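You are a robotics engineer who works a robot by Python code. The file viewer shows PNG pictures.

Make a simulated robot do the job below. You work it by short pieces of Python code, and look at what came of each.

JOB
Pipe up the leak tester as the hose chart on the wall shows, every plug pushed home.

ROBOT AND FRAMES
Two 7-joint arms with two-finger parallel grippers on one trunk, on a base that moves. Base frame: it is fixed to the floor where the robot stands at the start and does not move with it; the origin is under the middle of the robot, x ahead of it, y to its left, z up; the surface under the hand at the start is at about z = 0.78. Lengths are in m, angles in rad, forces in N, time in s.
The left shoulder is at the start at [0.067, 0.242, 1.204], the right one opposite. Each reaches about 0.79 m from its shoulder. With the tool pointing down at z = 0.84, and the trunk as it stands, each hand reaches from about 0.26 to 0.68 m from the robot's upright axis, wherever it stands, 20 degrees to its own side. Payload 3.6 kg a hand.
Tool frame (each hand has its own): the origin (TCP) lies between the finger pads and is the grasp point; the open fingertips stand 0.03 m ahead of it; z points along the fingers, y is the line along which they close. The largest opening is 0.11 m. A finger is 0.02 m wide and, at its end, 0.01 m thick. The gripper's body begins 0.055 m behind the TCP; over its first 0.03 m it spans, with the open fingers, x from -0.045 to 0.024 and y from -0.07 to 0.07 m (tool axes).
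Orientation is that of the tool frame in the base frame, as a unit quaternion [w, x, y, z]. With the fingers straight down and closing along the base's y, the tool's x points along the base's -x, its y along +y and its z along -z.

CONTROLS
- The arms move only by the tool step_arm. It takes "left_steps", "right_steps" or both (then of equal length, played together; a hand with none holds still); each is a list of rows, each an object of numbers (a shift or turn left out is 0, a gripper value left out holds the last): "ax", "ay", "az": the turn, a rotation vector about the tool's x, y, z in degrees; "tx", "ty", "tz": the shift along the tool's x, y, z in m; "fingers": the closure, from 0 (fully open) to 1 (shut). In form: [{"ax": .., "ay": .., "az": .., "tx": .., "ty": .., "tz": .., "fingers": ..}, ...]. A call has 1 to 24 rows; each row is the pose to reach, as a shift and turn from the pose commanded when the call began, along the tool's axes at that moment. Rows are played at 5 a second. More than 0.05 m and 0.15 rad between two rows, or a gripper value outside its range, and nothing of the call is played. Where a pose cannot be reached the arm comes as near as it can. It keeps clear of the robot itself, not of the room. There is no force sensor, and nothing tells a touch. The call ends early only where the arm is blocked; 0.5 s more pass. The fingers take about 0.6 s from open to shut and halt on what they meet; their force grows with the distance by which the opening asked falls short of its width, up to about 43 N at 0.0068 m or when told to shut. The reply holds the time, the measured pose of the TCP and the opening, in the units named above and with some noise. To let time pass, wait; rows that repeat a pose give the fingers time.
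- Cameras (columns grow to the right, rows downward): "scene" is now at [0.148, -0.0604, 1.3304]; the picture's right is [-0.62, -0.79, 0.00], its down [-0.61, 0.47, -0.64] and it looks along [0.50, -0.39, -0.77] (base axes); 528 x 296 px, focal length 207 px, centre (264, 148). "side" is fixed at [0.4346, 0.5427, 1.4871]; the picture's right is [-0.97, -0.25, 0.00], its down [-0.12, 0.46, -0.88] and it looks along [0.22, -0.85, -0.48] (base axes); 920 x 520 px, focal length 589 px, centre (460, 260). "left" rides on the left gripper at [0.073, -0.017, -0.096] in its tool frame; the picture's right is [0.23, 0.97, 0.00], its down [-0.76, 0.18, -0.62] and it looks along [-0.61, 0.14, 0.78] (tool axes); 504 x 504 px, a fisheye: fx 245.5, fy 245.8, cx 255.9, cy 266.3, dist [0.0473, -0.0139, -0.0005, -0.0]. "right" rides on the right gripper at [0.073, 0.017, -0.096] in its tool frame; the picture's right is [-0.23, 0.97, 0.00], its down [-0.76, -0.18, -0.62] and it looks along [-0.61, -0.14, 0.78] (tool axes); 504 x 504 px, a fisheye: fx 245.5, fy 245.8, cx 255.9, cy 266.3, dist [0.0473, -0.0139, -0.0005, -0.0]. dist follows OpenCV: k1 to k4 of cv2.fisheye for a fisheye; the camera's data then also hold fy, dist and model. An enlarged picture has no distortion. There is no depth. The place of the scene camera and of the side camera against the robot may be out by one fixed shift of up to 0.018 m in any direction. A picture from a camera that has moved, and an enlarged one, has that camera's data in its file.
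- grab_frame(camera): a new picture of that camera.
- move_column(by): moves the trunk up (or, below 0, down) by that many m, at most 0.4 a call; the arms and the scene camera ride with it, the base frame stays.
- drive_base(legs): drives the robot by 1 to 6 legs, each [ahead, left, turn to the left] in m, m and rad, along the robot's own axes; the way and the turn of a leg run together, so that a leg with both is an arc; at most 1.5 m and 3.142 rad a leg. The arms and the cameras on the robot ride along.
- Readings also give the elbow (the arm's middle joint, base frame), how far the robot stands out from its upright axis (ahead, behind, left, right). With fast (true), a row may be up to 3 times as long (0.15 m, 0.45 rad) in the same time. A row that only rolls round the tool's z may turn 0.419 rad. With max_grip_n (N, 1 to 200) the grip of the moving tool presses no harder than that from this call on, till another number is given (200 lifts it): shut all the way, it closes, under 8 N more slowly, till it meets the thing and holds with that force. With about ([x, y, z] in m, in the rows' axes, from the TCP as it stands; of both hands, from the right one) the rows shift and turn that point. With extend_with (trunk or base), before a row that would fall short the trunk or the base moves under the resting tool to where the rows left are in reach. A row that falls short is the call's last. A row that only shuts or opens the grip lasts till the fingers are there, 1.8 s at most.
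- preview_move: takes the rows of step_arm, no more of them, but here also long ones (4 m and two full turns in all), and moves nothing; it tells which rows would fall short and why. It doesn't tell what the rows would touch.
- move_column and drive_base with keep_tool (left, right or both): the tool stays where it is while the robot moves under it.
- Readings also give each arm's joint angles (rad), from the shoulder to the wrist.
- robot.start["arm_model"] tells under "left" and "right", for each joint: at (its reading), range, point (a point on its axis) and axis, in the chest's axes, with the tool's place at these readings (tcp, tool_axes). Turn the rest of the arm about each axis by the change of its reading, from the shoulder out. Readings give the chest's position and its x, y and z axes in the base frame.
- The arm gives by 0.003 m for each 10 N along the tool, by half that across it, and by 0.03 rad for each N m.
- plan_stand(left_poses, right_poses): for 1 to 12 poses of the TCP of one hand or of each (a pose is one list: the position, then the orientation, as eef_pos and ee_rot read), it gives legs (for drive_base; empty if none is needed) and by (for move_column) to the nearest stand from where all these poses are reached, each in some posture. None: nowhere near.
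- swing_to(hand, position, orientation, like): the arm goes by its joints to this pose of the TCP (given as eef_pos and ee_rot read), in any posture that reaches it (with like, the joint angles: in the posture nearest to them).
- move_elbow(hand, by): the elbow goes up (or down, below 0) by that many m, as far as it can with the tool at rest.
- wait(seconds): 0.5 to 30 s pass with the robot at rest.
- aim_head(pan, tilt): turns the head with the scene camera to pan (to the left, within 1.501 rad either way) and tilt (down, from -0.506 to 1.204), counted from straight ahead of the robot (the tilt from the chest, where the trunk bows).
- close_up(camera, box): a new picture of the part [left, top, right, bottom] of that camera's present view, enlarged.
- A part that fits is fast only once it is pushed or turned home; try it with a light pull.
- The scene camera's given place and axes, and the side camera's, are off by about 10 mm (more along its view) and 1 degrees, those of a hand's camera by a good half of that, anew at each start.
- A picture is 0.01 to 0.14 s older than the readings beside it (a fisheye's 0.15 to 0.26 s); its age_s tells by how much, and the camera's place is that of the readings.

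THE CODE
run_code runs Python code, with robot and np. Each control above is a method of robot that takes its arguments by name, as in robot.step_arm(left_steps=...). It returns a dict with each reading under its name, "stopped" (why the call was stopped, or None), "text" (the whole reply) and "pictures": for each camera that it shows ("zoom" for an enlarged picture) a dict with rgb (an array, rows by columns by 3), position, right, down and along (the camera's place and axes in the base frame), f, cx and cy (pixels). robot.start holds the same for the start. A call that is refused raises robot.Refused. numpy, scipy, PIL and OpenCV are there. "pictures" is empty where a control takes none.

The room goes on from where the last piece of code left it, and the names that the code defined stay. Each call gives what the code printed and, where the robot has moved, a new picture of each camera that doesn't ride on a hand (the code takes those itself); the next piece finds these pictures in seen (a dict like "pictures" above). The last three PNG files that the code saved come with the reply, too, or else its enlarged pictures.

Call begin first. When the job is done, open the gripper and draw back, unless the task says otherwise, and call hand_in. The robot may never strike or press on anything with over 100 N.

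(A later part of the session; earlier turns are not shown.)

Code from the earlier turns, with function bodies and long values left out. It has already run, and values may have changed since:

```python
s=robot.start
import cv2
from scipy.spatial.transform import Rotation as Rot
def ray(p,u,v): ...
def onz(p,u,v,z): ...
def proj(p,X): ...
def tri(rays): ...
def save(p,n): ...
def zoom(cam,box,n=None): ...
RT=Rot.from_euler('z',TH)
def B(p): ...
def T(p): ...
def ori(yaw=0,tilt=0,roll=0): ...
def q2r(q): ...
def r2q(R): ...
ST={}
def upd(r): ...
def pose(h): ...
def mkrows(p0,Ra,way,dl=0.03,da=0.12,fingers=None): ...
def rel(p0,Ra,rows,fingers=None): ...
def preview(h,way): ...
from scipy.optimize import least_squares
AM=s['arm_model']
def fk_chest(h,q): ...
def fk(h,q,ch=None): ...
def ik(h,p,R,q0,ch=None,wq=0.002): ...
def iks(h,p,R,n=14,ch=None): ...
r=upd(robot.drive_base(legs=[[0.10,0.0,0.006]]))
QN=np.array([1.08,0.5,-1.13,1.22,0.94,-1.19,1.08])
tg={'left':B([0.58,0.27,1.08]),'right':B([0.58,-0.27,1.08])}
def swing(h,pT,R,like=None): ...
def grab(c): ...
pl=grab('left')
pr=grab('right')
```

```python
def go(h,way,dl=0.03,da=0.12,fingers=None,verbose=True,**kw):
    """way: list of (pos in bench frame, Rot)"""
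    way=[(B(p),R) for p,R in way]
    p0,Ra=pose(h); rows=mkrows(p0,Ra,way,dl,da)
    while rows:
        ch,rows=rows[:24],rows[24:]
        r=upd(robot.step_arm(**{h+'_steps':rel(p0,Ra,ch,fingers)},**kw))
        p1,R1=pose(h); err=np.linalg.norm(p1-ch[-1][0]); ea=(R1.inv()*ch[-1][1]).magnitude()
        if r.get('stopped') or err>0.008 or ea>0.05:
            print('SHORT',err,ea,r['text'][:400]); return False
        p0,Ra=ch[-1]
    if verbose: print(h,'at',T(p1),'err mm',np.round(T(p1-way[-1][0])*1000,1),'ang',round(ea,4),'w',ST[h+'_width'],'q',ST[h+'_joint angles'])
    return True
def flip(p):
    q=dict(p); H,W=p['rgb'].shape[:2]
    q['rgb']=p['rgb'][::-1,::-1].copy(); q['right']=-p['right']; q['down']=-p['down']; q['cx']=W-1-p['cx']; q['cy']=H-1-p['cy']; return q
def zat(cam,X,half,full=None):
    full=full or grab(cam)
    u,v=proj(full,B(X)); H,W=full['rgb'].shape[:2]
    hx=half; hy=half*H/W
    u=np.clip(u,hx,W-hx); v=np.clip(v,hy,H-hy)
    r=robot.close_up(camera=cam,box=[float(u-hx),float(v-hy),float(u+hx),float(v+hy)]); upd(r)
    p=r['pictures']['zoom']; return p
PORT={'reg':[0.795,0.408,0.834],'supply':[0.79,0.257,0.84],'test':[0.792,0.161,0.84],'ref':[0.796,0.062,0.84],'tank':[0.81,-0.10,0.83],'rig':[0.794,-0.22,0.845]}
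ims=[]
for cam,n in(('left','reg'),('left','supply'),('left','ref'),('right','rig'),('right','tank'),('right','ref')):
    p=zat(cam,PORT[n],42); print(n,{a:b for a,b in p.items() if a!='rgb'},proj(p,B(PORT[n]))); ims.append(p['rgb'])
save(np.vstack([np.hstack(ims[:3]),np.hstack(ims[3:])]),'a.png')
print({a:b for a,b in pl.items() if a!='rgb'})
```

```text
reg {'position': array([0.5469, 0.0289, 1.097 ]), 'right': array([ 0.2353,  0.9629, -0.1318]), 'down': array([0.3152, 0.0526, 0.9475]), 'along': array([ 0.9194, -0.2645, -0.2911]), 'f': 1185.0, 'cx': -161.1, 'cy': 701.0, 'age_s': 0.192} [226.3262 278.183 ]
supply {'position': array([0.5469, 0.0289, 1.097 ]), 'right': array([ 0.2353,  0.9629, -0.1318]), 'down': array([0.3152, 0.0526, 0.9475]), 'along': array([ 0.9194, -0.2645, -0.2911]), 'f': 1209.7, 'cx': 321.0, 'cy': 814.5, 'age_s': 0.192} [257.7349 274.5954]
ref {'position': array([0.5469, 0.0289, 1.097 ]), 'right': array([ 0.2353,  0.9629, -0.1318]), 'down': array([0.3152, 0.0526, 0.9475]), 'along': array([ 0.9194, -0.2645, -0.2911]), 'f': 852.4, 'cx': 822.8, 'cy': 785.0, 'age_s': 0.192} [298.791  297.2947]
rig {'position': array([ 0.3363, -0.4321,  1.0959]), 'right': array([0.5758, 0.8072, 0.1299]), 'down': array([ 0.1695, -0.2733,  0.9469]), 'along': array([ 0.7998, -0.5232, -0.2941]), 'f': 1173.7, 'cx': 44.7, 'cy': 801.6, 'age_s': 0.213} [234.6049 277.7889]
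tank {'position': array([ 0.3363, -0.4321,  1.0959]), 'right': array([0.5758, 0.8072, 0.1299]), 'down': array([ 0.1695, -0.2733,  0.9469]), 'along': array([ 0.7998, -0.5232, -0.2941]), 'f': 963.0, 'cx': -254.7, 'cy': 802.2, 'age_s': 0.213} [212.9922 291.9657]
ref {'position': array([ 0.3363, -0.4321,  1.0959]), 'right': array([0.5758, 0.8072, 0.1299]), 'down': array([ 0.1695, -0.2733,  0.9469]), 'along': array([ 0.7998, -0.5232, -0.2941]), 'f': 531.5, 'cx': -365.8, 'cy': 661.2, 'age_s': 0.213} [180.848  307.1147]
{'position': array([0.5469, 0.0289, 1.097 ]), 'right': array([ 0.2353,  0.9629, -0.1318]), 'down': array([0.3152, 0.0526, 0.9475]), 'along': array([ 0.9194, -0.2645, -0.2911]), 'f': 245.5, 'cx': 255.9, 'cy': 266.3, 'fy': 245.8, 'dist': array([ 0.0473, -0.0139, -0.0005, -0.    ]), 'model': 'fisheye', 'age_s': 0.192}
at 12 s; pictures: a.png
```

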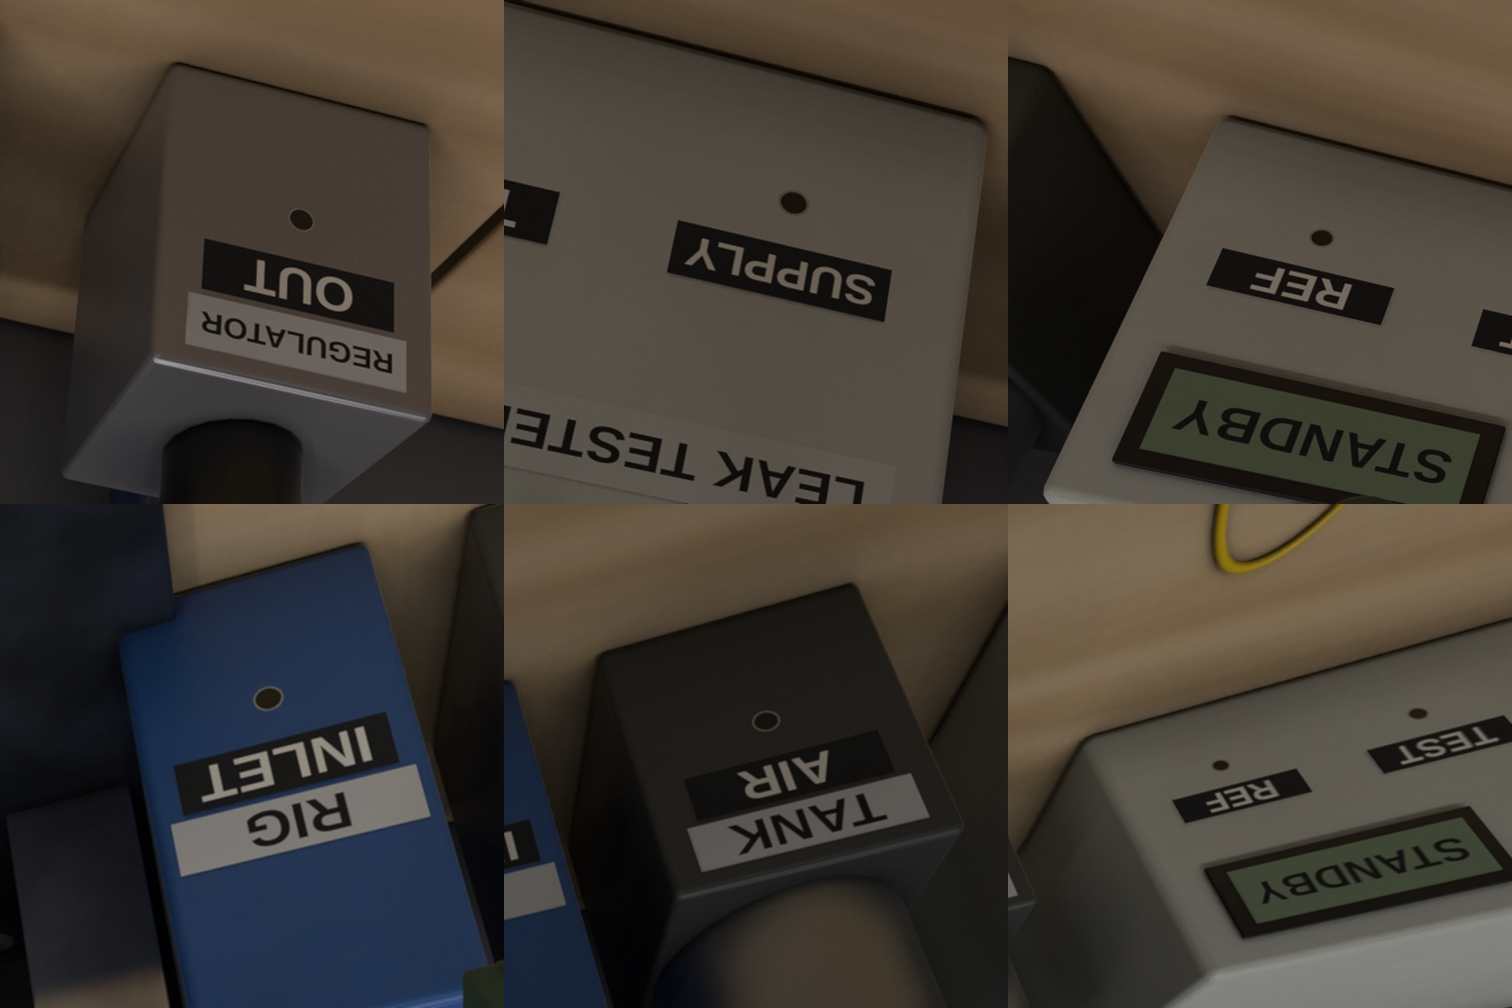

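```python
CAL={c:np.zeros(6) for c in('left','right','side','scene')}
def corr(p,cam,d=None):
    d=CAL[cam] if d is None else d
    q=dict(p); M=np.array([p['right'],p['down'],p['along']]).T
    U,_,Vt=np.linalg.svd(M); M=U@Vt
    q['position']=np.array(p['position'])+M@d[:3]; M2=M@Rot.from_rotvec(d[3:]).as_matrix()
    q['right'],q['down'],q['along']=M2.T; q['raw']={k:v for k,v in p.items() if k!='rgb'}; q['cam']=cam
    return q
def grab(c):
    r=robot.grab_frame(camera=c); upd(r); return corr(r['pictures'][c],c)
def zat(cam,X,half,full=None):
    full=full or grab(cam)
    u,v=proj(full,B(X)); H,W=full['rgb'].shape[:2]
    hx=half; hy=half*H/W
    u=np.clip(u,hx,W-hx); v=np.clip(v,hy,H-hy)
    r=robot.close_up(camera=cam,box=[float(u-hx),float(v-hy),float(u+hx),float(v+hy)]); upd(r)
    return corr(r['pictures']['zoom'],cam)
def projN(p,X):
    d=X-p['position']; c=np.stack([d@p['right'],d@p['down'],d@p['along']],-1)
    if p.get('model')=='fisheye':
        rr=np.hypot(c[...,0],c[...,1])+1e-12; th=np.arctan2(rr,c[...,2]); k=p['dist']
        td=th*(1+k[0]*th**2+k[1]*th**4+k[2]*th**6+k[3]*th**8)
        return np.stack([p['cx']+p['f']*td*c[...,0]/rr,p['cy']+p['fy']*td*c[...,1]/rr],-1)
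    return np.stack([p['cx']+p['f']*c[...,0]/c[...,2],p['cy']+p['f']*c[...,1]/c[...,2]],-1)
def rect(p,X0,ex,ey,n,res):
    g=(np.arange(n)-(n-1)/2)*res
    X=np.array(X0)[None,None]+g[None,:,None]*np.array(ex)+g[:,None,None]*np.array(ey)
    uv=projN(p,RT.apply(X.reshape(-1,3)).reshape(n,n,3)).astype(np.float32)
    return cv2.remap(p['rgb'],uv[...,0],uv[...,1],cv2.INTER_LINEAR),uv,X
def findhole(p,X0,sr=0.025):
    res=0.0002;n=301
    im,uv,X=rect(p,X0,[0,-1,0],[0,0,-1],n,res)
    g=im[...,:2].astype(np.float32).mean(2)
    yy,xx=np.mgrid[-32:33,-32:33]; rr=np.hypot(xx,yy)*res*1000
    best=None
    for r0 in(3.4,3.7,4.0):
      for out in(0.15,0.9):
        t=np.where(rr<r0,0,np.where(rr<r0+0.6,1,out)).astype(np.float32); t=cv2.GaussianBlur(t,(0,0),1.5)
        m=cv2.matchTemplate(g,t,cv2.TM_CCOEFF_NORMED)
        Y,Xx=np.mgrid[:m.shape[0],:m.shape[1]]; m[np.hypot(Y+32-150,Xx+32-150)*res>sr]=-1
        j=np.unravel_index(m.argmax(),m.shape)
        if best is None or m[j]>best[0]: best=(m[j],j[0]+32,j[1]+32,r0)
    sc_,y,x,r0=best
    im=im.copy(); cv2.circle(im,(int(x),int(y)),28,(255,0,0),1)
    return uv[y,x].astype(float),float(sc_),cv2.resize(im,(150,150),interpolation=cv2.INTER_AREA),X[y,x]
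OBS=[]
def observe(cam,names=None,sr=0.025,maxang=55):
    full=grab(cam); ims=[]
    for n in names or PORT:
        d=B(PORT[n])-full['position']; dist=np.linalg.norm(d); ang=np.degrees(np.arccos(d@full['along']/dist))
        if cam in('left','right') and (ang>maxang or dist>0.5 or T(d)[0]/dist<0.5): continue
        p=zat(cam,PORT[n],{'side':70,'scene':44}.get(cam,max(42,0.04/dist*245)),full)
        uv,sc_,im,X=findhole(p,PORT[n],sr)
        cv2.putText(im,'%d %s %.2f'%(len(OBS),n,sc_),(2,12),0,0.4,(255,255,0),1)
        OBS.append(dict(cam=cam,n=n,raw=p['raw'],uv=uv,sc=sc_,im=im,X=X,pose=pose(cam) if cam in('left','right') else None))
def sheet(obs,name,nc=8):
    ims=[o['im'] for o in obs]
    while len(ims)%nc: ims.append(np.zeros_like(ims[0]))
    save(np.vstack([np.hstack(ims[i:i+nc]) for i in range(0,len(ims),nc)]),name)
for n in PORT: PORT[n][2]-=0.012
for c in('left','right','scene'): observe(c)
sheet(OBS,'a.png')
for o in OBS: print(o['cam'],o['n'],o['X'],round(o['sc'],2))
```

```text
left reg [0.795 0.425 0.823] 0.51
left supply [0.79   0.2628 0.8112] 0.98
left test [0.792  0.1612 0.8114] 0.98
left ref [0.796  0.0588 0.8098] 0.98
right tank [ 0.81   -0.1058  0.8224] 0.51
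right rig [ 0.794  -0.2046  0.8176] 0.98
scene reg [0.795  0.4182 0.841 ] 0.97
scene supply [0.79   0.2576 0.847 ] 0.99
scene test [0.792  0.1624 0.846 ] 0.99
scene ref [0.796  0.0668 0.8436] 0.99
scene tank [ 0.81   -0.0988  0.8328] 0.94
scene rig [ 0.794  -0.2114  0.8478] 0.9
at 12 s; pictures: a.png
```

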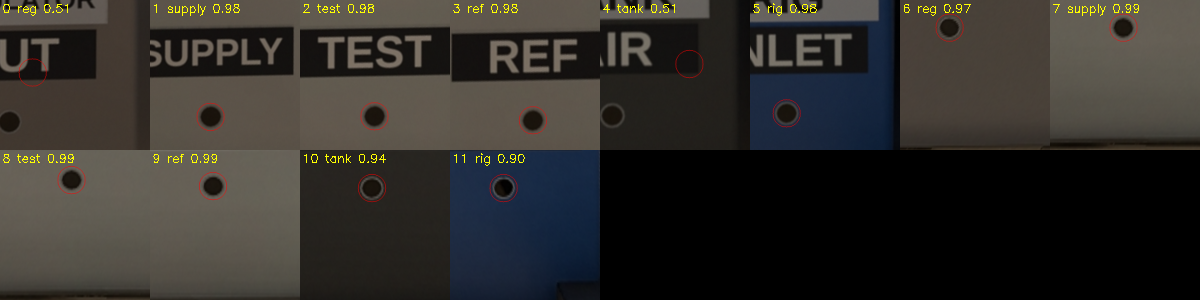

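```python
def findhole(p,X0,sr=0.038):
    res=0.0002;n=451;c=225
    im,uv,X=rect(p,X0,[0,-1,0],[0,0,-1],n,res)
    g=im[...,:2].astype(np.float32).mean(2)
    yy,xx=np.mgrid[-32:33,-32:33]; rr=np.hypot(xx,yy)*res*1000
    best=None
    for r0 in(3.4,3.7,4.0,4.3):
      for out in(0.15,0.9):
        t=np.where(rr<r0,0,np.where(rr<r0+0.6,1,out)).astype(np.float32); t=cv2.GaussianBlur(t,(0,0),1.5)
        m=cv2.matchTemplate(g,t,cv2.TM_CCOEFF_NORMED)
        Y,Xx=np.mgrid[:m.shape[0],:m.shape[1]]; m[np.hypot(Y+32-c,Xx+32-c)*res>sr]=-1
        j=np.unravel_index(m.argmax(),m.shape)
        if best is None or m[j]>best[0]: best=(m[j],j[0]+32,j[1]+32,r0)
    sc_,y,x,r0=best
    im=im.copy(); cv2.circle(im,(int(x),int(y)),30,(255,0,0),2)
    return uv[y,x].astype(float),float(sc_),cv2.resize(im,(150,150),interpolation=cv2.INTER_AREA),X[y,x]
OBS=[]
for c in('left','right','scene'): observe(c,sr=0.038)
go('right',[([0.60,-0.17,0.92],ori(0,35))]); observe('right',sr=0.038)
go('left',[([0.60,0.30,0.92],ori(0,35))]); observe('left',sr=0.038)
sheet(OBS,'a.png')
for o in OBS: print(o['cam'],o['n'],o['X'],round(o['sc'],2))
for n in PORT:
    print(n,(lambda a:(T(a[0]),a[1]))(tri([ray(o['raw'],*o['uv']) for o in OBS if o['n']==n and o['sc']>0.8 and o['cam']!='scene'])))
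```

```text
right at [ 0.5971 -0.1702  0.9185] err mm [-2.9 -0.2 -1.5] ang 0.0069 w 0.1101 q [1.218, 0.771, -1.443, 2.077, 1.07, -1.662, 1.847]
left at [0.5998 0.2977 0.918 ] err mm [-0.2 -2.3 -2. ] ang 0.0078 w 0.1102 q [1.148, 1.14, -1.363, 2.087, 1.042, -1.306, 1.492]
left reg [0.795  0.4344 0.8032] 0.99
left supply [0.79   0.2628 0.8112] 0.98
left test [0.792  0.1612 0.8114] 0.98
left ref [0.796  0.0588 0.8098] 0.98
right tank [ 0.81   -0.0748  0.8018] 0.95
right rig [ 0.794  -0.2046  0.8176] 0.98
scene reg [0.795  0.4182 0.841 ] 0.97
scene supply [0.79   0.2576 0.847 ] 0.99
scene test [0.792  0.1624 0.846 ] 0.99
scene ref [0.796  0.0668 0.8436] 0.99
scene tank [ 0.81   -0.0988  0.8328] 0.94
scene rig [ 0.794  -0.2114  0.8478] 0.9
right test [0.792  0.186  0.8248] 0.98
right ref [0.796  0.0862 0.824 ] 0.98
right tank [ 0.81   -0.0842  0.8192] 0.96
right rig [ 0.794  -0.209   0.8266] 0.98
left reg [0.795  0.4252 0.823 ] 0.98
left supply [0.79   0.2576 0.8254] 0.99
left test [0.792  0.1854 0.8558] 0.53
left ref [0.796  0.0546 0.8234] 0.99
reg (array([0.7573, 0.41  , 0.8393]), [0.0020718473825702597, 0.002071847382570227])
supply (array([0.7611, 0.2609, 0.838 ]), [0.00105577612658623, 0.0010557761265862903])
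test (array([0.7731, 0.1668, 0.8312]), [0.0016312829373180636, 0.0016312829373182432])
ref (array([0.7746, 0.0711, 0.8318]), [0.0022740129707398203, 0.0013776416376775952, 0.0011536293461977148])
tank (array([ 0.777 , -0.0921,  0.8323]), [0.0011018180637029525, 0.0011018180637026999])
rig (array([ 0.7777, -0.2067,  0.8329]), [0.0007051504741527662, 0.0007051504741529485])
at 16 s; pictures: scene, side, a.png
```

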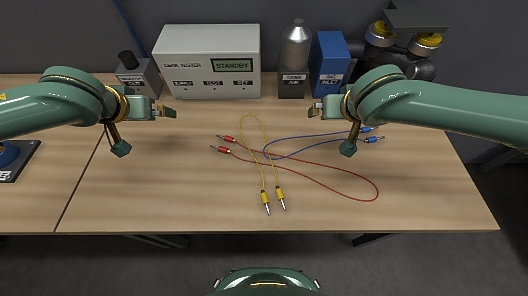

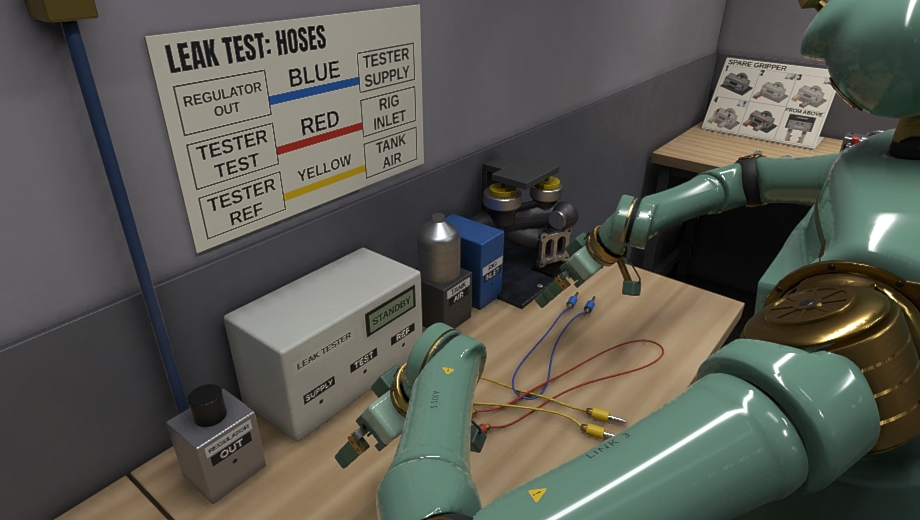

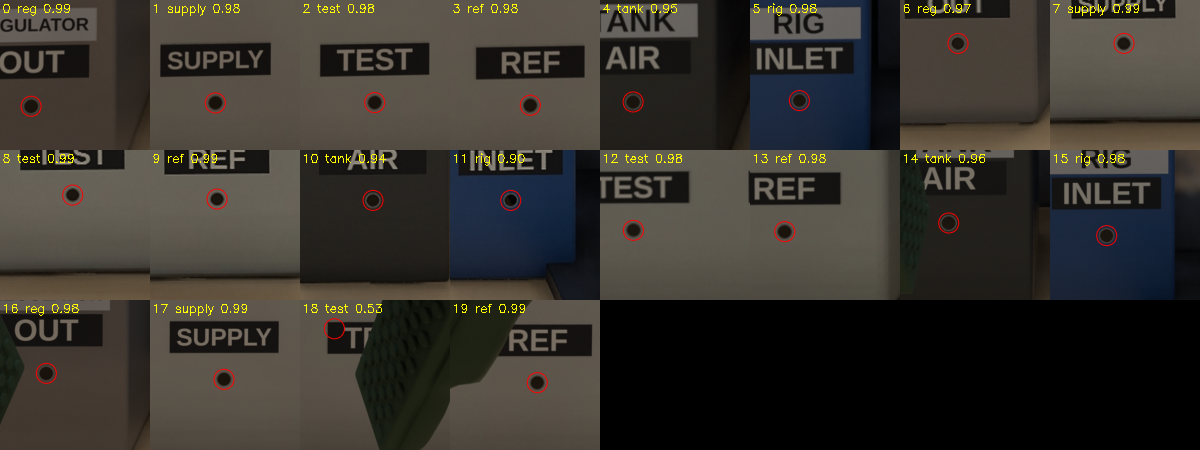

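```python
for n in PORT: PORT[n][0]=0.77; PORT[n][2]=0.832
PORT['reg'][1]=0.415;PORT['supply'][1]=0.261;PORT['test'][1]=0.165;PORT['ref'][1]=0.07;PORT['tank'][1]=-0.092;PORT['rig'][1]=-0.207
k=len(OBS)
for p,R in [([0.65,0.30,0.90],ori(0,35,25)),([0.63,0.22,0.90],ori(25,20,0)),([0.65,0.15,0.93],ori(-30,30,-20)),([0.64,0.0,0.92],ori(-20,10,0)),([0.68,0.15,0.89],ori(0,40,0)),([0.62,0.36,0.92],ori(-30,40,10))]:
    if p[1]<0.05: go('right',[([0.58,-0.30,0.98],ori(0,35))],verbose=False)
    if not go('left',[(p,R)]): break
    upd(robot.wait(seconds=0.5)); observe('left',sr=0.02)
sheet(OBS[k:],'a.png')
```

```text
left at [0.6488 0.3004 0.9028] err mm [-1.2  0.4  2.8] ang 0.0035 w 0.1102 q [1.201, 0.86, -1.445, 1.857, 0.976, -1.74, 1.511]
left at [0.6314 0.2194 0.8999] err mm [ 1.4 -0.6 -0.1] ang 0.0027 w 0.1102 q [1.215, 0.703, -1.314, 1.758, 1.436, -1.847, 2.032]
left at [0.6484 0.1514 0.9294] err mm [-1.6  1.4 -0.6] ang 0.0048 w 0.1102 q [1.091, 0.756, -1.089, 1.676, 1.662, -1.232, 0.667]
left at [0.6406 0.0005 0.9244] err mm [0.6 0.5 4.4] ang 0.0017 w 0.1102 q [1.393, 0.164, -1.415, 1.333, 1.679, -1.775, 1.347]
left at [0.6793 0.1495 0.8872] err mm [-0.7 -0.5 -2.8] ang 0.0056 w 0.1102 q [1.201, 0.604, -1.447, 1.714, 0.878, -1.412, 1.676]
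left at [0.6191 0.3588 0.9201] err mm [-0.9 -1.2  0.1] ang 0.0086 w 0.1102 q [1.281, 1.311, -1.55, 1.904, 1.122, -0.675, 0.475]
at 31 s; pictures: scene, side, a.png
```

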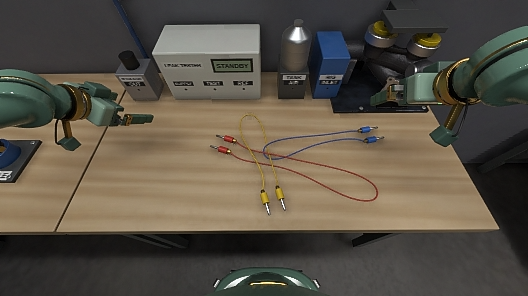

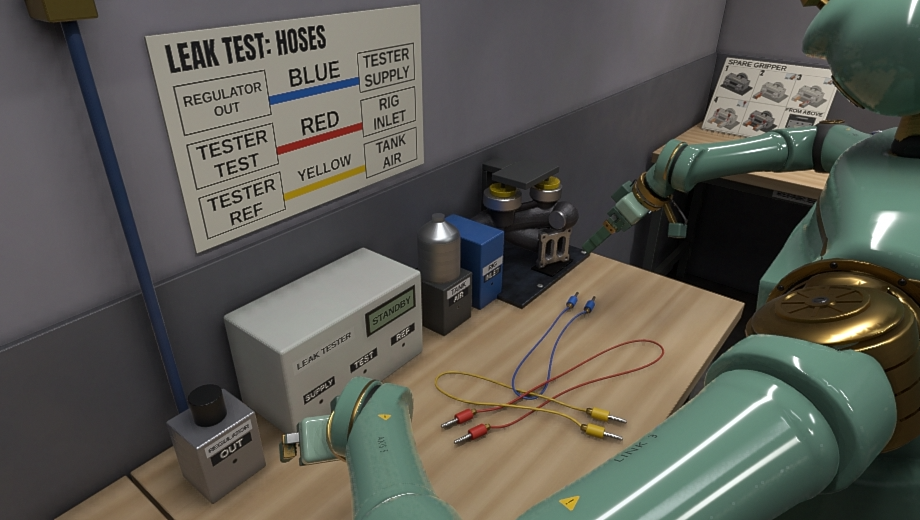

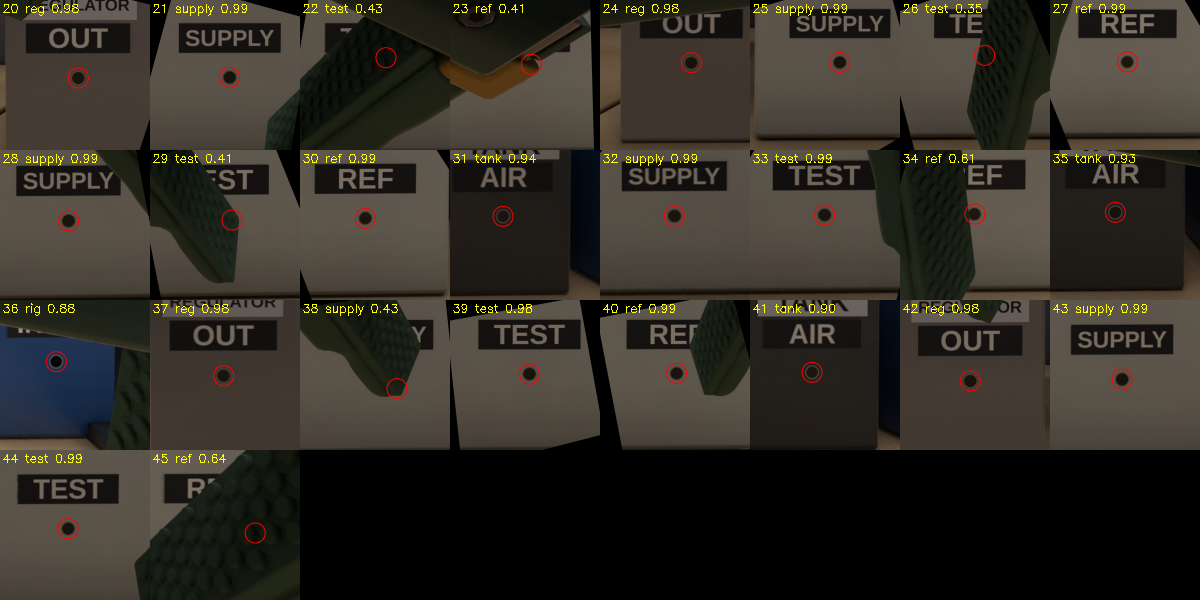

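```python
k=len(OBS)
go('left',[([0.52,0.42,0.93],ori(-20,35))],verbose=False)
observe('side',sr=0.038)
for p,R in [([0.65,-0.20,0.90],ori(0,35,-25)),([0.63,-0.12,0.90],ori(-25,20,0)),([0.65,-0.10,0.93],ori(30,30,20)),([0.62,0.02,0.92],ori(20,10,0)),([0.68,-0.09,0.89],ori(0,40,0)),([0.66,0.05,0.89],ori(25,40,0)),([0.60,-0.28,0.92],ori(30,40,-10))]:
    if not go('right',[(p,R)]): break
    upd(robot.wait(seconds=0.5)); observe('right',sr=0.02)
sheet(OBS[k:],'a.png')
cams=['left','right','side','scene']; names=list(PORT)
def fit(OBS,verbose=True):
    good=[o for o in OBS if o['sc']>0.85]
    def res(x,pri=True):
        out=[]
        for o in good:
            p=corr(o['raw'],o['cam'],x[6*cams.index(o['cam']):][:6]); X=B(x[24+3*names.index(o['n']):][:3])
            oo,d=ray(p,*o['uv']); v=X-oo; e=v-d*(v@d); out+=list(e*1000)
        if pri:
            for i,c in enumerate(cams):
                sg=(0.005,0.008) if i<2 else (0.015,0.015)
                out+=list(x[6*i:6*i+3]/sg[0]*0.5)+list(x[6*i+3:6*i+6]/sg[1]*0.5)
        return np.array(out)
    x0=np.r_[np.concatenate([CAL[c] for c in cams]),np.concatenate([PORT[n] for n in names])]
    o=least_squares(res,x0,x_scale=0.01,loss='soft_l1')
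    for i,c in enumerate(cams): CAL[c]=o.x[6*i:6*i+6]; print(c,CAL[c])
    for i,n in enumerate(names): PORT[n]=o.x[24+3*i:27+3*i].copy(); print(n,PORT[n])
    e=np.linalg.norm(res(o.x,False).reshape(-1,3),axis=1)
    for c in cams: print(c,np.round([a for a,g in zip(e,good) if g['cam']==c],1))
fit(OBS)
```

```text
right at [ 0.6504 -0.1996  0.901 ] err mm [0.4 0.4 1. ] ang 0.0085 w 0.1101 q [1.269, 0.585, -1.541, 1.777, 1.086, -1.953, 1.745]
right at [ 0.6305 -0.1196  0.901 ] err mm [0.5 0.4 1. ] ang 0.0062 w 0.1101 q [1.234, 0.421, -1.342, 1.639, 1.463, -1.998, 2.232]
right at [ 0.6496 -0.098   0.9289] err mm [-0.4  2.  -1.1] ang 0.0097 w 0.1101 q [1.087, 0.618, -1.084, 1.656, 1.555, -1.271, 0.78]
right at [0.6213 0.0185 0.9211] err mm [ 1.3 -1.5  1.1] ang 0.0027 w 0.1101 q [1.363, 0.122, -1.401, 1.365, 1.658, -1.82, 1.431]
right at [ 0.6786 -0.089   0.8898] err mm [-1.4  1.  -0.2] ang 0.0013 w 0.1101 q [1.211, 0.429, -1.461, 1.632, 0.892, -1.518, 1.763]
right at [0.661  0.049  0.8905] err mm [ 1.  -1.   0.5] ang 0.0022 w 0.1101 q [1.267, 0.182, -1.536, 1.47, 0.906, -1.253, 1.391]
right at [ 0.5977 -0.28    0.9217] err mm [-2.3  0.   1.7] ang 0.0036 w 0.1101 q [1.3, 1.201, -1.592, 2.087, 0.906, -0.901, 0.888]
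left [ 0.0081  0.0007  0.0097 -0.0013 -0.014  -0.0033]
right [ 0.0091 -0.0033  0.0069 -0.0013 -0.0051  0.0025]
side [ 0.003   0.0088 -0.0003 -0.0086  0.0027 -0.0022]
scene [-0.0052  0.0093  0.016  -0.0093 -0.0056 -0.0001]
reg [0.7784 0.4182 0.8301]
supply [0.7797 0.2638 0.8298]
test [0.7802 0.1691 0.83  ]
ref [0.781  0.0743 0.8308]
tank [ 0.7821 -0.0851  0.8309]
rig [ 0.7825 -0.1992  0.8307]
left [4.1 3.2 2.7 2.8 1.2 1.4 0.8 0.6 0.8 2.4 2.4 1.8 1.1 0.5 0.5 0.9 0.6 0.4 1.1 0.7 0.3 0.4 0.3 1.3 0.7 0.8]
right [2.5 1.5 0.7 0.6 0.5 0.4 0.3 0.5 1.2 0.6 0.6 0.4 0.7 0.7 0.5 1.7 0.8 0.4 0.5 0.7 1.5]
side [0. 0.]
scene [0.1 0.2 0.2 0.3 0.3 0.2]
at 48 s; pictures: scene, side, a.png
```

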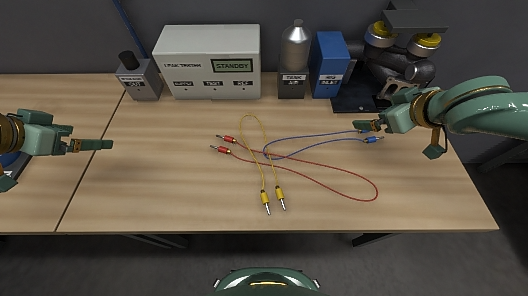

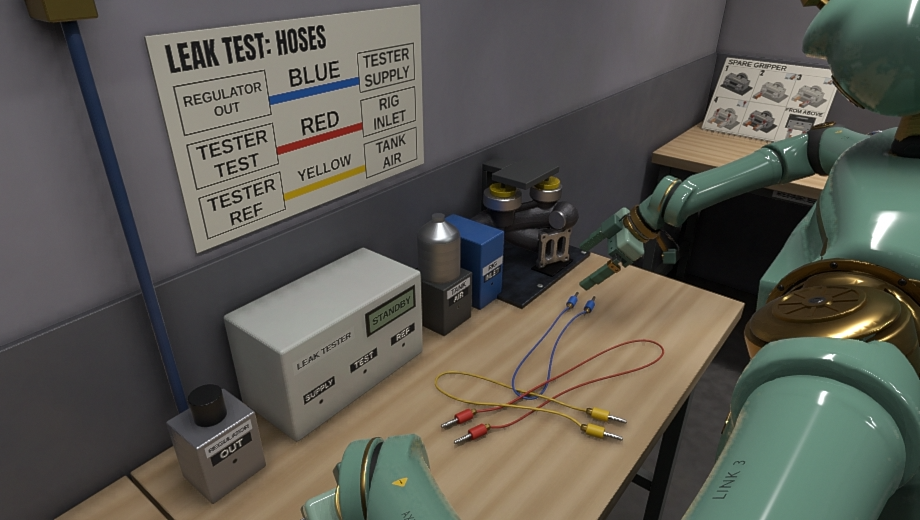

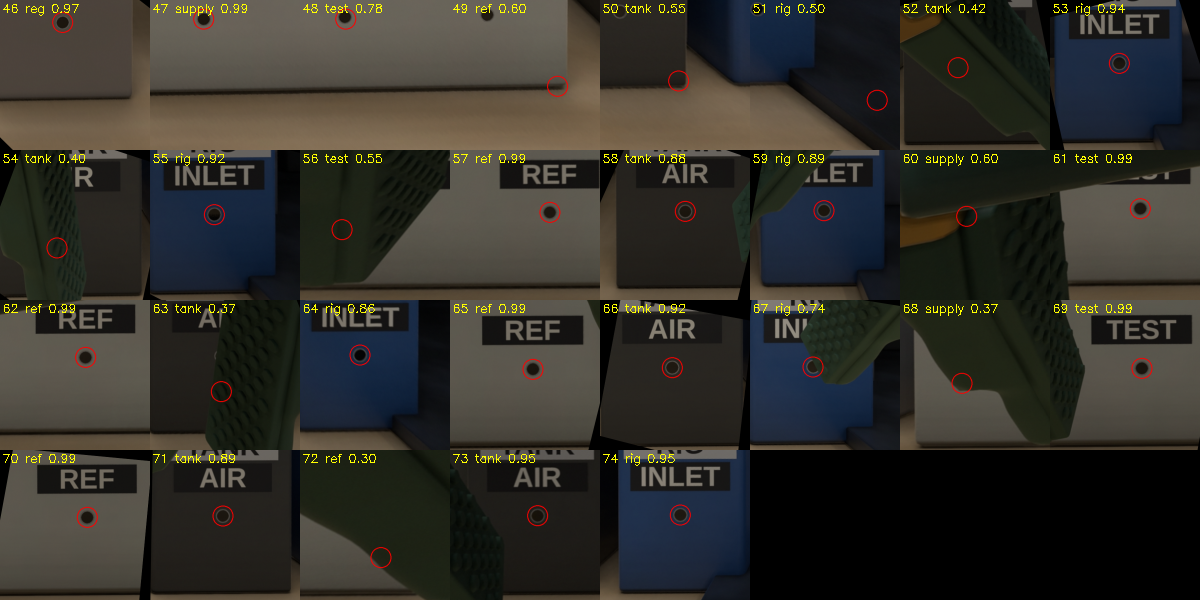

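```python
k=len(OBS); observe('side',sr=0.03); observe('scene',sr=0.02); fit(OBS)
def look(cam,X,half,name=None,full=None):
    p=zat(cam,X,half,full)
    if cam in('left','right'): p=flip(p)
    if name: save(p,name)
    return p
za=look('scene',[0.53,0.05,0.79],66); zb=look('side',[0.53,0.05,0.79],125)
save(cv2.resize(za['rgb'],None,fx=2,fy=2,interpolation=cv2.INTER_CUBIC),'a.png'); save(zb,'b.png')
def top(p,c,size=0.8,n=800,z=0.79,grid=0.05):
    im,uv,X=rect(p,[c[0],c[1],z],[0,-1,0],[-1,0,0],n,size/n); im=np.ascontiguousarray(im)
    if grid:
        for g in np.arange(-1,1.2,grid):
            x=int(round((n-1)/2-(g-c[1])*n/size)); y=int(round((n-1)/2-(g-c[0])*n/size))
            if 0<=x<n: cv2.line(im,(x,0),(x,8),(255,255,255),1); cv2.putText(im,'%.2f'%g,(x-14,20),0,0.33,(255,255,255),1)
            if 0<=y<n: cv2.line(im,(0,y),(8,y),(255,255,255),1); cv2.putText(im,'%.2f'%g,(10,y+3),0,0.33,(255,255,255),1)
            for g2 in np.arange(-1,1.2,grid):
                y2=int(round((n-1)/2-(g2-c[0])*n/size))
                if 0<=x<n and 0<=y2<n: cv2.circle(im,(x,y2),1,(255,255,255),-1)
    return im
zc=look('scene',[0.58,-0.05,0.79],150)
save(top(zc,[0.6,-0.05],0.8,1000)[200:850],'c.png')
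```

```text
left [ 0.0081  0.0007  0.0097 -0.0012 -0.014  -0.0033]
right [ 0.0091 -0.0034  0.0068 -0.0015 -0.005   0.0025]
side [-0.0013  0.012  -0.0024 -0.0048  0.0072 -0.0032]
scene [-0.0053  0.0092  0.016  -0.0094 -0.0055  0.0001]
reg [0.7784 0.4183 0.83  ]
supply [0.7797 0.2638 0.8299]
test [0.7802 0.1691 0.8301]
ref [0.7809 0.0744 0.8308]
tank [ 0.782  -0.085   0.8309]
rig [ 0.7827 -0.1991  0.8307]
left [4.1 3.2 2.8 2.8 1.3 1.3 0.8 0.6 0.8 2.4 2.3 1.9 1.2 0.5 0.5 1.  0.6 0.5 1.  0.6 0.2 0.4 0.3 1.2 0.8 0.8]
right [2.5 1.4 0.7 0.6 0.5 0.5 0.3 0.6 1.3 0.7 0.6 0.3 0.7 0.8 0.6 1.7 0.7 0.4 0.5 0.7 1.6]
side [0.1 0.1 0.1 0.1 0.3 0.3 0.1 0.1]
scene [0.2 0.2 0.2 0.1 0.4 0.1 0.2 0.2 0.2 0.3 0.2 0.3]
at 48 s; pictures: a.png, b.png, c.png
```

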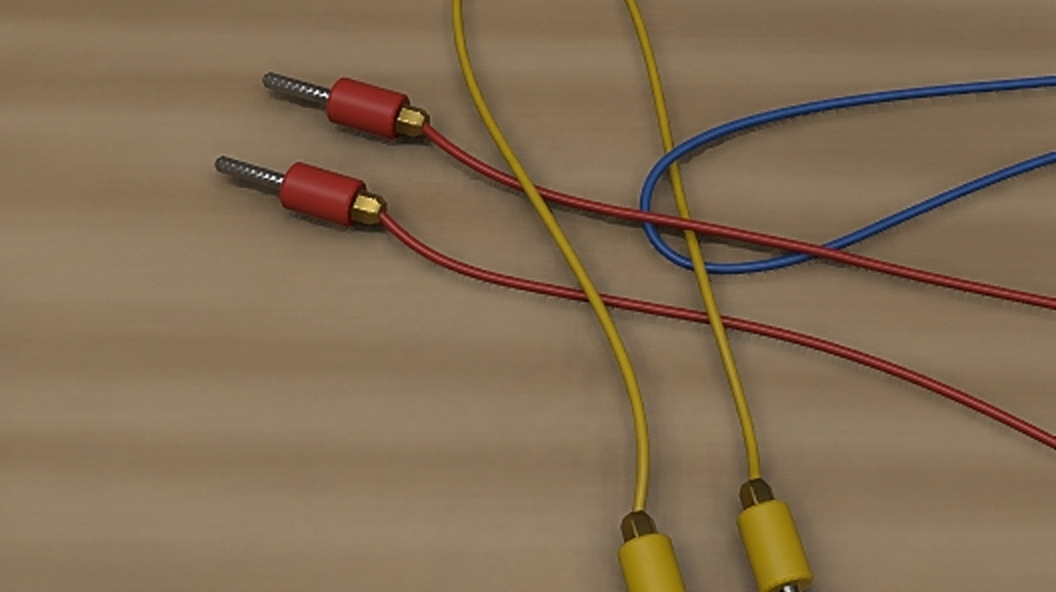

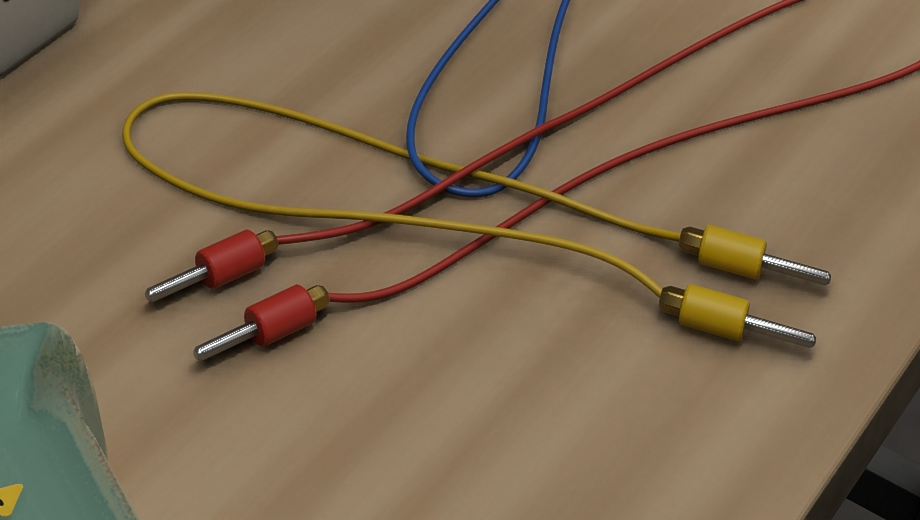

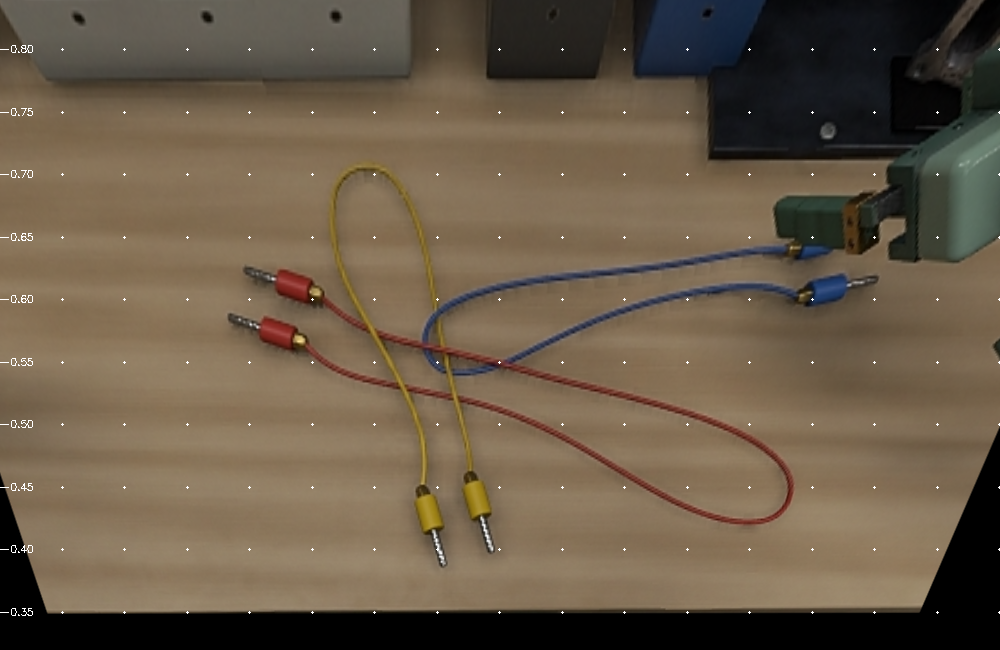

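```python
def t2(a,b): 
    X,e=tri([ray(za,(a[0]-0.5)/2,(a[1]-0.5)/2),ray(zb,*b)]); return T(X),np.round(np.array(e)*1000,1)
for n,a,b in [('r1tip',(264,78),(147,295)),('r1nut',(427,123),(276,241)),('r1ctr',(367,107),(230,259)),('r2tip',(217,163),(196,354)),('r2nut',(384,210),(328,297)),('r2ctr',(322,193),(280,315)),('y1nut',(639,515),(662,297)),('y2nut',(755,482),(682,238)),('y2ctr',(774,545),(733,252)),('redhose',(715,320),(552,194))]:
    print(n,t2(a,b))
print(np.degrees(np.arctan2(0.2,1)))
for h in('left','right'):
  for nm,p,yaw in[('y1',[0.428,0.005,0.79],-167),('r1',[0.61,0.113,0.79],72),('b1',[0.638,-0.31,0.79],-85)]:
    R=ori(yaw,35); pt=B(p)-R.apply([0,0,0.02])
    print(h,nm)
    for q,e,m in iks(h,pt,R,10)[:3]: print('  ',q,round(m,2),T(fk(h,q)[2][3]))
```

```text
r1tip (array([0.6237, 0.1541, 0.7901]), array([0., 0.]))
r1nut (array([0.6024, 0.0908, 0.7891]), array([1.1, 1.1]))
r1ctr (array([0.61  , 0.1137, 0.7899]), array([0.3, 0.3]))
r2tip (array([0.5858, 0.1667, 0.7897]), array([0.1, 0.1]))
r2nut (array([0.5644, 0.1036, 0.7889]), array([1.4, 1.4]))
r2ctr (array([0.5722, 0.1266, 0.7899]), array([0.3, 0.3]))
y1nut (array([0.4507, 0.011 , 0.7878]), array([0.2, 0.2]))
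y2nut (array([ 0.4616, -0.027 ,  0.7882]), array([0.5, 0.5]))
y2ctr (array([ 0.4394, -0.0323,  0.7894]), array([0.8, 0.8]))
redhose (array([ 0.5218, -0.015 ,  0.7878]), array([0.1, 0.1]))
11.309932474020215
left y1
   [ 1.2503  0.2248 -1.7454  1.3968 -1.824   1.5994  0.8532] 0.63 [0.4427 0.2822 1.0655]
left r1
   [ 1.5104 -0.0232 -2.1801  1.1672 -2.4146  1.7556 -1.0587] 0.38 [0.4678 0.2095 1.1299]
   [ 0.7844 -0.046  -0.9017  1.1674  2.0979  2.4678 -2.1266] 0.36 [0.3687 0.2036 0.9699]
left b1
right y1
   [ 1.134   0.0255 -1.5746  1.1963  2.2674 -2.0994 -1.4457] 0.43 [ 0.4284 -0.2217  1.0375]
   [ 1.3058  0.0016 -1.8471  1.197  -1.9073  1.8309  0.3822] 0.4 [ 0.4496 -0.2153  1.078 ]
right r1
   [ 1.0102  0.0695 -1.3129  1.1689  1.2951 -1.0157 -0.0056] 0.47 [ 0.4108 -0.2364  1.0117]
   [ 1.0376  0.0763 -1.36    1.1694 -2.3498  0.9843  2.6231] 0.38 [ 0.4152 -0.2382  1.0174]
   [ 1.6794 -0.1925 -2.5491  1.169  -0.415   0.1274  2.3212] 0.02 [ 0.4672 -0.1672  1.1747]
right b1
   [ 0.6674  0.0978 -0.34    1.2184  1.977   2.2454 -2.2916] 0.5 [ 0.3477 -0.2635  0.952 ]
   [ 1.5326  0.393  -2.1671  1.2183 -2.418   1.6344 -1.1099] 0.4 [ 0.455  -0.34    1.1395]
at 48 s; pictures: none, as the robot has not moved
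```

```python
TILT=35
# point of the plug's barrel centre in the tool frame for the tilted grasp
t_=np.radians(TILT); FW,DN=0.016,0.0218
GC=np.array([-FW*np.cos(t_)+DN*np.sin(t_),0,FW*np.sin(t_)+DN*np.cos(t_)]); print(GC)
def gp(c,yaw,tilt=None,g=None):
    R=ori(yaw,TILT if tilt is None else tilt); return np.array(c,float)-T(R.apply(GC if g is None else g)),R
def simpath(h,way,q0,every=4):
    q=np.array(q0); rows=mkrows(B(way[0][0]),way[0][1],[(B(p),R) for p,R in way[1:]],0.03,0.12)
    for i,(p,R) in enumerate(rows):
        q,e,m=ik(h,p,R,q)
        if i%every==0 or i==len(rows)-1 or e>0.003: print(i,T(p),q.round(2),round(e,4),round(m,2),T(fk(h,q)[2][3]))
def swingpath(h,q):
    q0=np.array(ST[h+'_joint angles'])
    for a in np.linspace(0,1,9):
        p,R,pts=fk(h,q0+(q-q0)*a); print('   tcp',T(p),'elb',T(pts[3]),'wr',T(pts[5]))
qy=np.array([1.25,0.22,-1.75,1.40,-1.82,1.6,0.85])
simpath('left',[gp([0.428,0.005,0.79],193.5),gp([0.44,0.03,0.88],193.5),gp([0.52,0.14,0.88],120),gp([0.62,0.14,0.87],50),gp([0.69,0.074,0.85],0),gp([0.767,0.074,0.83],0)],qy)
p,R=gp([0.46,0.15,1.0],150); q,e,m=ik('left',B(p),R,qy); print(q,e,m); swingpath('left',q)
```

```text
[-0.0006  0.      0.027 ]
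0 [0.4466 0.015  0.8343] [ 1.31  0.26 -1.74  1.46 -1.79  1.63  0.87] 0.0 0.66 [0.449  0.2941 1.0831]
4 [0.4621 0.0421 0.9018] [ 1.48  0.32 -1.75  1.55 -1.72  1.77  0.74] 0.0 0.72 [0.4621 0.3123 1.1344]
8 [0.4885 0.0757 0.9018] [ 1.6   0.22 -1.91  1.42 -1.81  1.97  0.15] 0.0 0.62 [0.4732 0.281  1.163 ]
12 [0.5148 0.1093 0.9018] [ 1.68  0.16 -2.04  1.4  -1.96  2.05 -0.31] 0.0 0.52 [0.4772 0.2637 1.1861]
16 [0.5429 0.1264 0.9   ] [ 1.74  0.12 -2.13  1.45 -2.11  2.01 -0.65] 0.0 0.44 [0.4784 0.2531 1.201 ]
20 [0.5726 0.127  0.8963] [ 1.77  0.1  -2.18  1.52 -2.26  1.9  -0.9 ] 0.0 0.39 [0.4785 0.2486 1.2099]
24 [0.6023 0.1276 0.8927] [ 1.8   0.15 -2.22  1.62 -2.42  1.71 -1.1 ] 0.0 0.35 [0.4777 0.263  1.2171]
28 [0.6338 0.1076 0.8843] [ 1.77  0.19 -2.22  1.64 -2.56  1.49 -1.33] 0.0 0.31 [0.4767 0.2759 1.2105]
32 [0.666  0.0807 0.8743] [ 1.7   0.26 -2.15  1.59 -2.64  1.22 -1.64] 0.0 0.22 [0.4733 0.296  1.1882]
36 [0.751  0.074  0.8518] [ 1.55  0.15 -2.05  1.1  -2.42  0.94 -2.01] 0.0 0.44 [0.4722 0.2631 1.1458]
[ 1.936   0.4101 -1.9613  1.7389 -1.7304  2.1257 -0.0328] 8.448608963456673e-06 0.6043440840924341
   tcp [0.5214 0.4202 0.9305] elb [0.1722 0.5543 1.2026] wr [0.419  0.4577 1.0861]
   tcp [0.5974 0.3531 0.9758] elb [0.2165 0.5494 1.1842] wr [0.4558 0.4232 1.0813]
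   tcp [0.6275 0.2627 1.0317] elb [0.2623 0.5373 1.1739] wr [0.49   0.3832 1.0834]
   tcp [0.6068 0.1706 1.0745] elb [0.3075 0.5183 1.1722] wr [0.5197 0.3386 1.0916]
   tcp [0.5512 0.1016 1.0873] elb [0.35   0.4927 1.1786] wr [0.5437 0.2906 1.1048]
   tcp [0.4904 0.0717 1.0697] elb [0.3877 0.4614 1.1924] wr [0.5608 0.2404 1.1216]
   tcp [0.4527 0.0805 1.0383] elb [0.419  0.4249 1.2122] wr [0.5706 0.1891 1.1403]
   tcp [0.4501 0.1115 1.017 ] elb [0.4423 0.3842 1.2366] wr [0.573  0.1378 1.1595]
   tcp [0.4739 0.142  1.0218] elb [0.4567 0.3403 1.2636] wr [0.5683 0.0875 1.1774]
at 48 s; pictures: none, as the robot has not moved
```

```python
go('right',[([0.55,-0.36,1.0],ori(10,35))])
go('left',[([0.53,0.40,1.0],ori(0,35))])
p,R=gp([0.46,0.15,1.0],150); swing('left',p,R,like=q)
go('left',[gp([0.428,0.005,0.87],193.5)],fingers=0.68)
upd(robot.wait(seconds=0.5))
pl=grab('left'); z=look('left',[0.428,0.005,0.79],90,'a.png',pl)
def topv(p,c,size=0.12,n=600,z=0.79): return top(p,c,size,n,z,grid=0.01)
save(topv(z,[0.43,-0.01]),'b.png')
```

```text
right at [ 0.5524 -0.3584  1.0007] err mm [2.4 1.6 0.7] ang 0.01 w 0.1101 q [1.442, 1.492, -1.478, 2.231, 1.377, -1.119, 1.009]
left at [0.5307 0.4011 1.0021] err mm [0.7 1.1 2.1] ang 0.0057 w 0.1102 q [1.33, 1.621, -1.389, 2.276, 1.321, -1.122, 1.141]
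left [0.4724 0.1429 1.0202] [1.957, 0.408, -1.976, 1.745, -1.709, 2.108, -0.028]
left at [0.4454 0.0095 0.8922] err mm [1.9 0.8 0.4] ang 0.0062 w 0.0354 q [1.456, 0.281, -1.745, 1.581, -1.682, 1.639, 0.962]
at 57 s; pictures: scene, side, a.png, b.png
```

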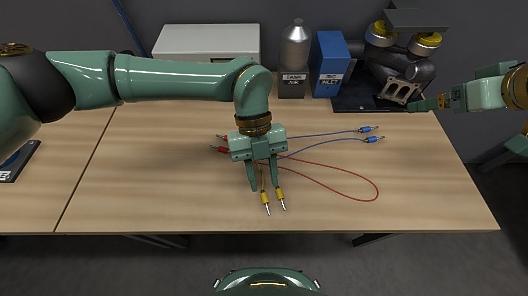

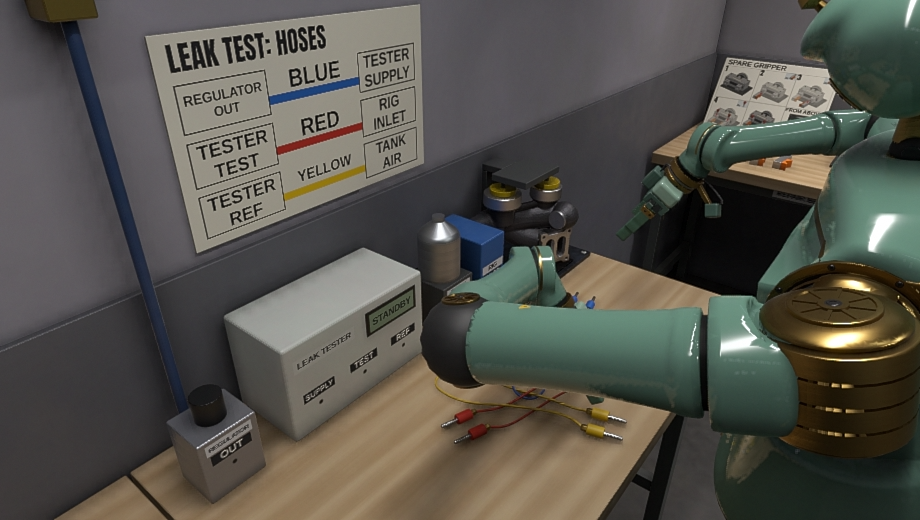

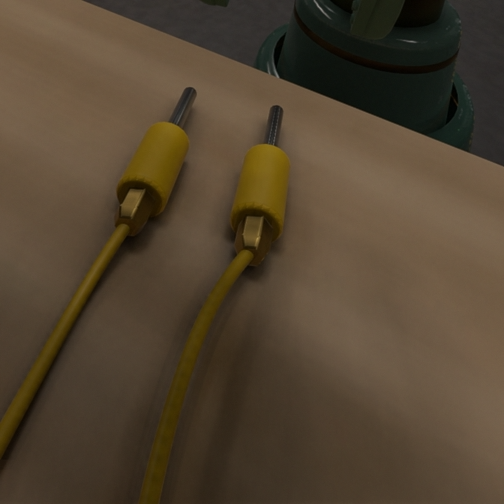

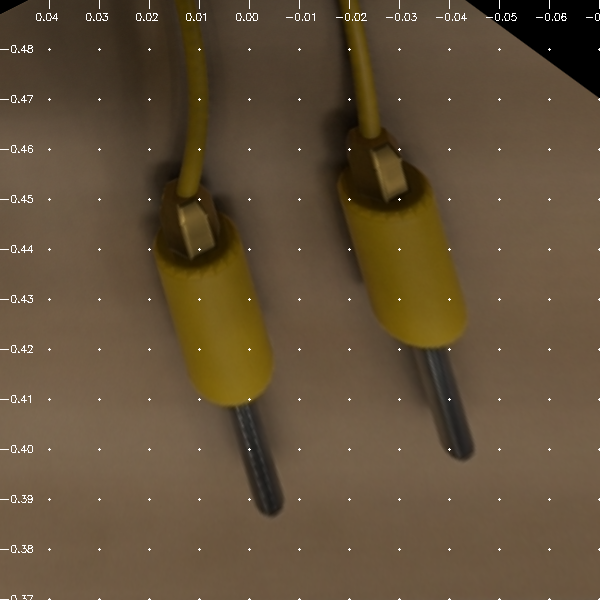

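```python
go('left',[gp([0.4294,0.0066,0.80],194.5)],dl=0.015,fingers=0.69)
upd(robot.wait(seconds=0.5))
def avgpose(h,n=3):
    P=[];Q=[]
    for i in range(n):
        upd(robot.wait(seconds=0.5)); p,R=pose(h); P.append(p);Q.append(R)
    return T(np.mean(P,0)),Rot.concatenate(Q).mean(),np.std(P,0)
print(avgpose('left',5),gp([0.4294,0.0066,0.80],194.5)[0])
def overlay(p,c,d,col=(0,255,0),im=None,body=True):
    im=p['rgb'].copy() if im is None else im
    c=np.array(c,float);d=np.array(d,float);d/=np.linalg.norm(d)
    a=np.cross(d,[0,0,1]);a/=np.linalg.norm(a);b=np.cross(d,a); th=np.linspace(0,2*np.pi,40)
    for s_,r_ in((-0.013,0.01),(0.013,0.01),(0.042,0.0032)):
        X=c+s_*d+r_*(np.cos(th)[:,None]*a+np.sin(th)[:,None]*b)
        cv2.polylines(im,[np.round(projN(p,RT.apply(X))*16).astype(np.int32)],True,col,1,cv2.LINE_AA,4)
    return im
def dirv(yaw,pitch=0): y,p=np.radians([yaw,pitch]); return np.array([np.cos(y)*np.cos(p),np.sin(y)*np.cos(p),np.sin(p)])
a=look('side',[0.43,0.005,0.80],50); b=look('left',[0.43,0.005,0.795],60); c=look('scene',[0.43,0.005,0.80],44)
save(overlay(a,[0.4294,0.0066,0.79],dirv(194.5)),'a.png'); save(overlay(b,[0.4294,0.0066,0.79],dirv(194.5)),'b.png'); save(overlay(c,[0.4294,0.0066,0.79],dirv(194.5)),'c.png')
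```

```text
left at [0.4446 0.0082 0.8227] err mm [-0.3 -2.4  0.9] ang 0.0013 w 0.034 q [1.335, 0.241, -1.799, 1.443, -1.724, 1.546, 0.904]
(array([0.4432, 0.0083, 0.8219]), Rotation.from_matrix(array([[ 0.8101, -0.1714, -0.5606],
                            [-0.1405, -0.9852,  0.0982],
                            [-0.5692, -0.0007, -0.8222]])), array([0.0004, 0.0004, 0.0003])) [0.4449 0.0106 0.8218]
at 61 s; pictures: scene, side, a.png, b.png, c.png
```

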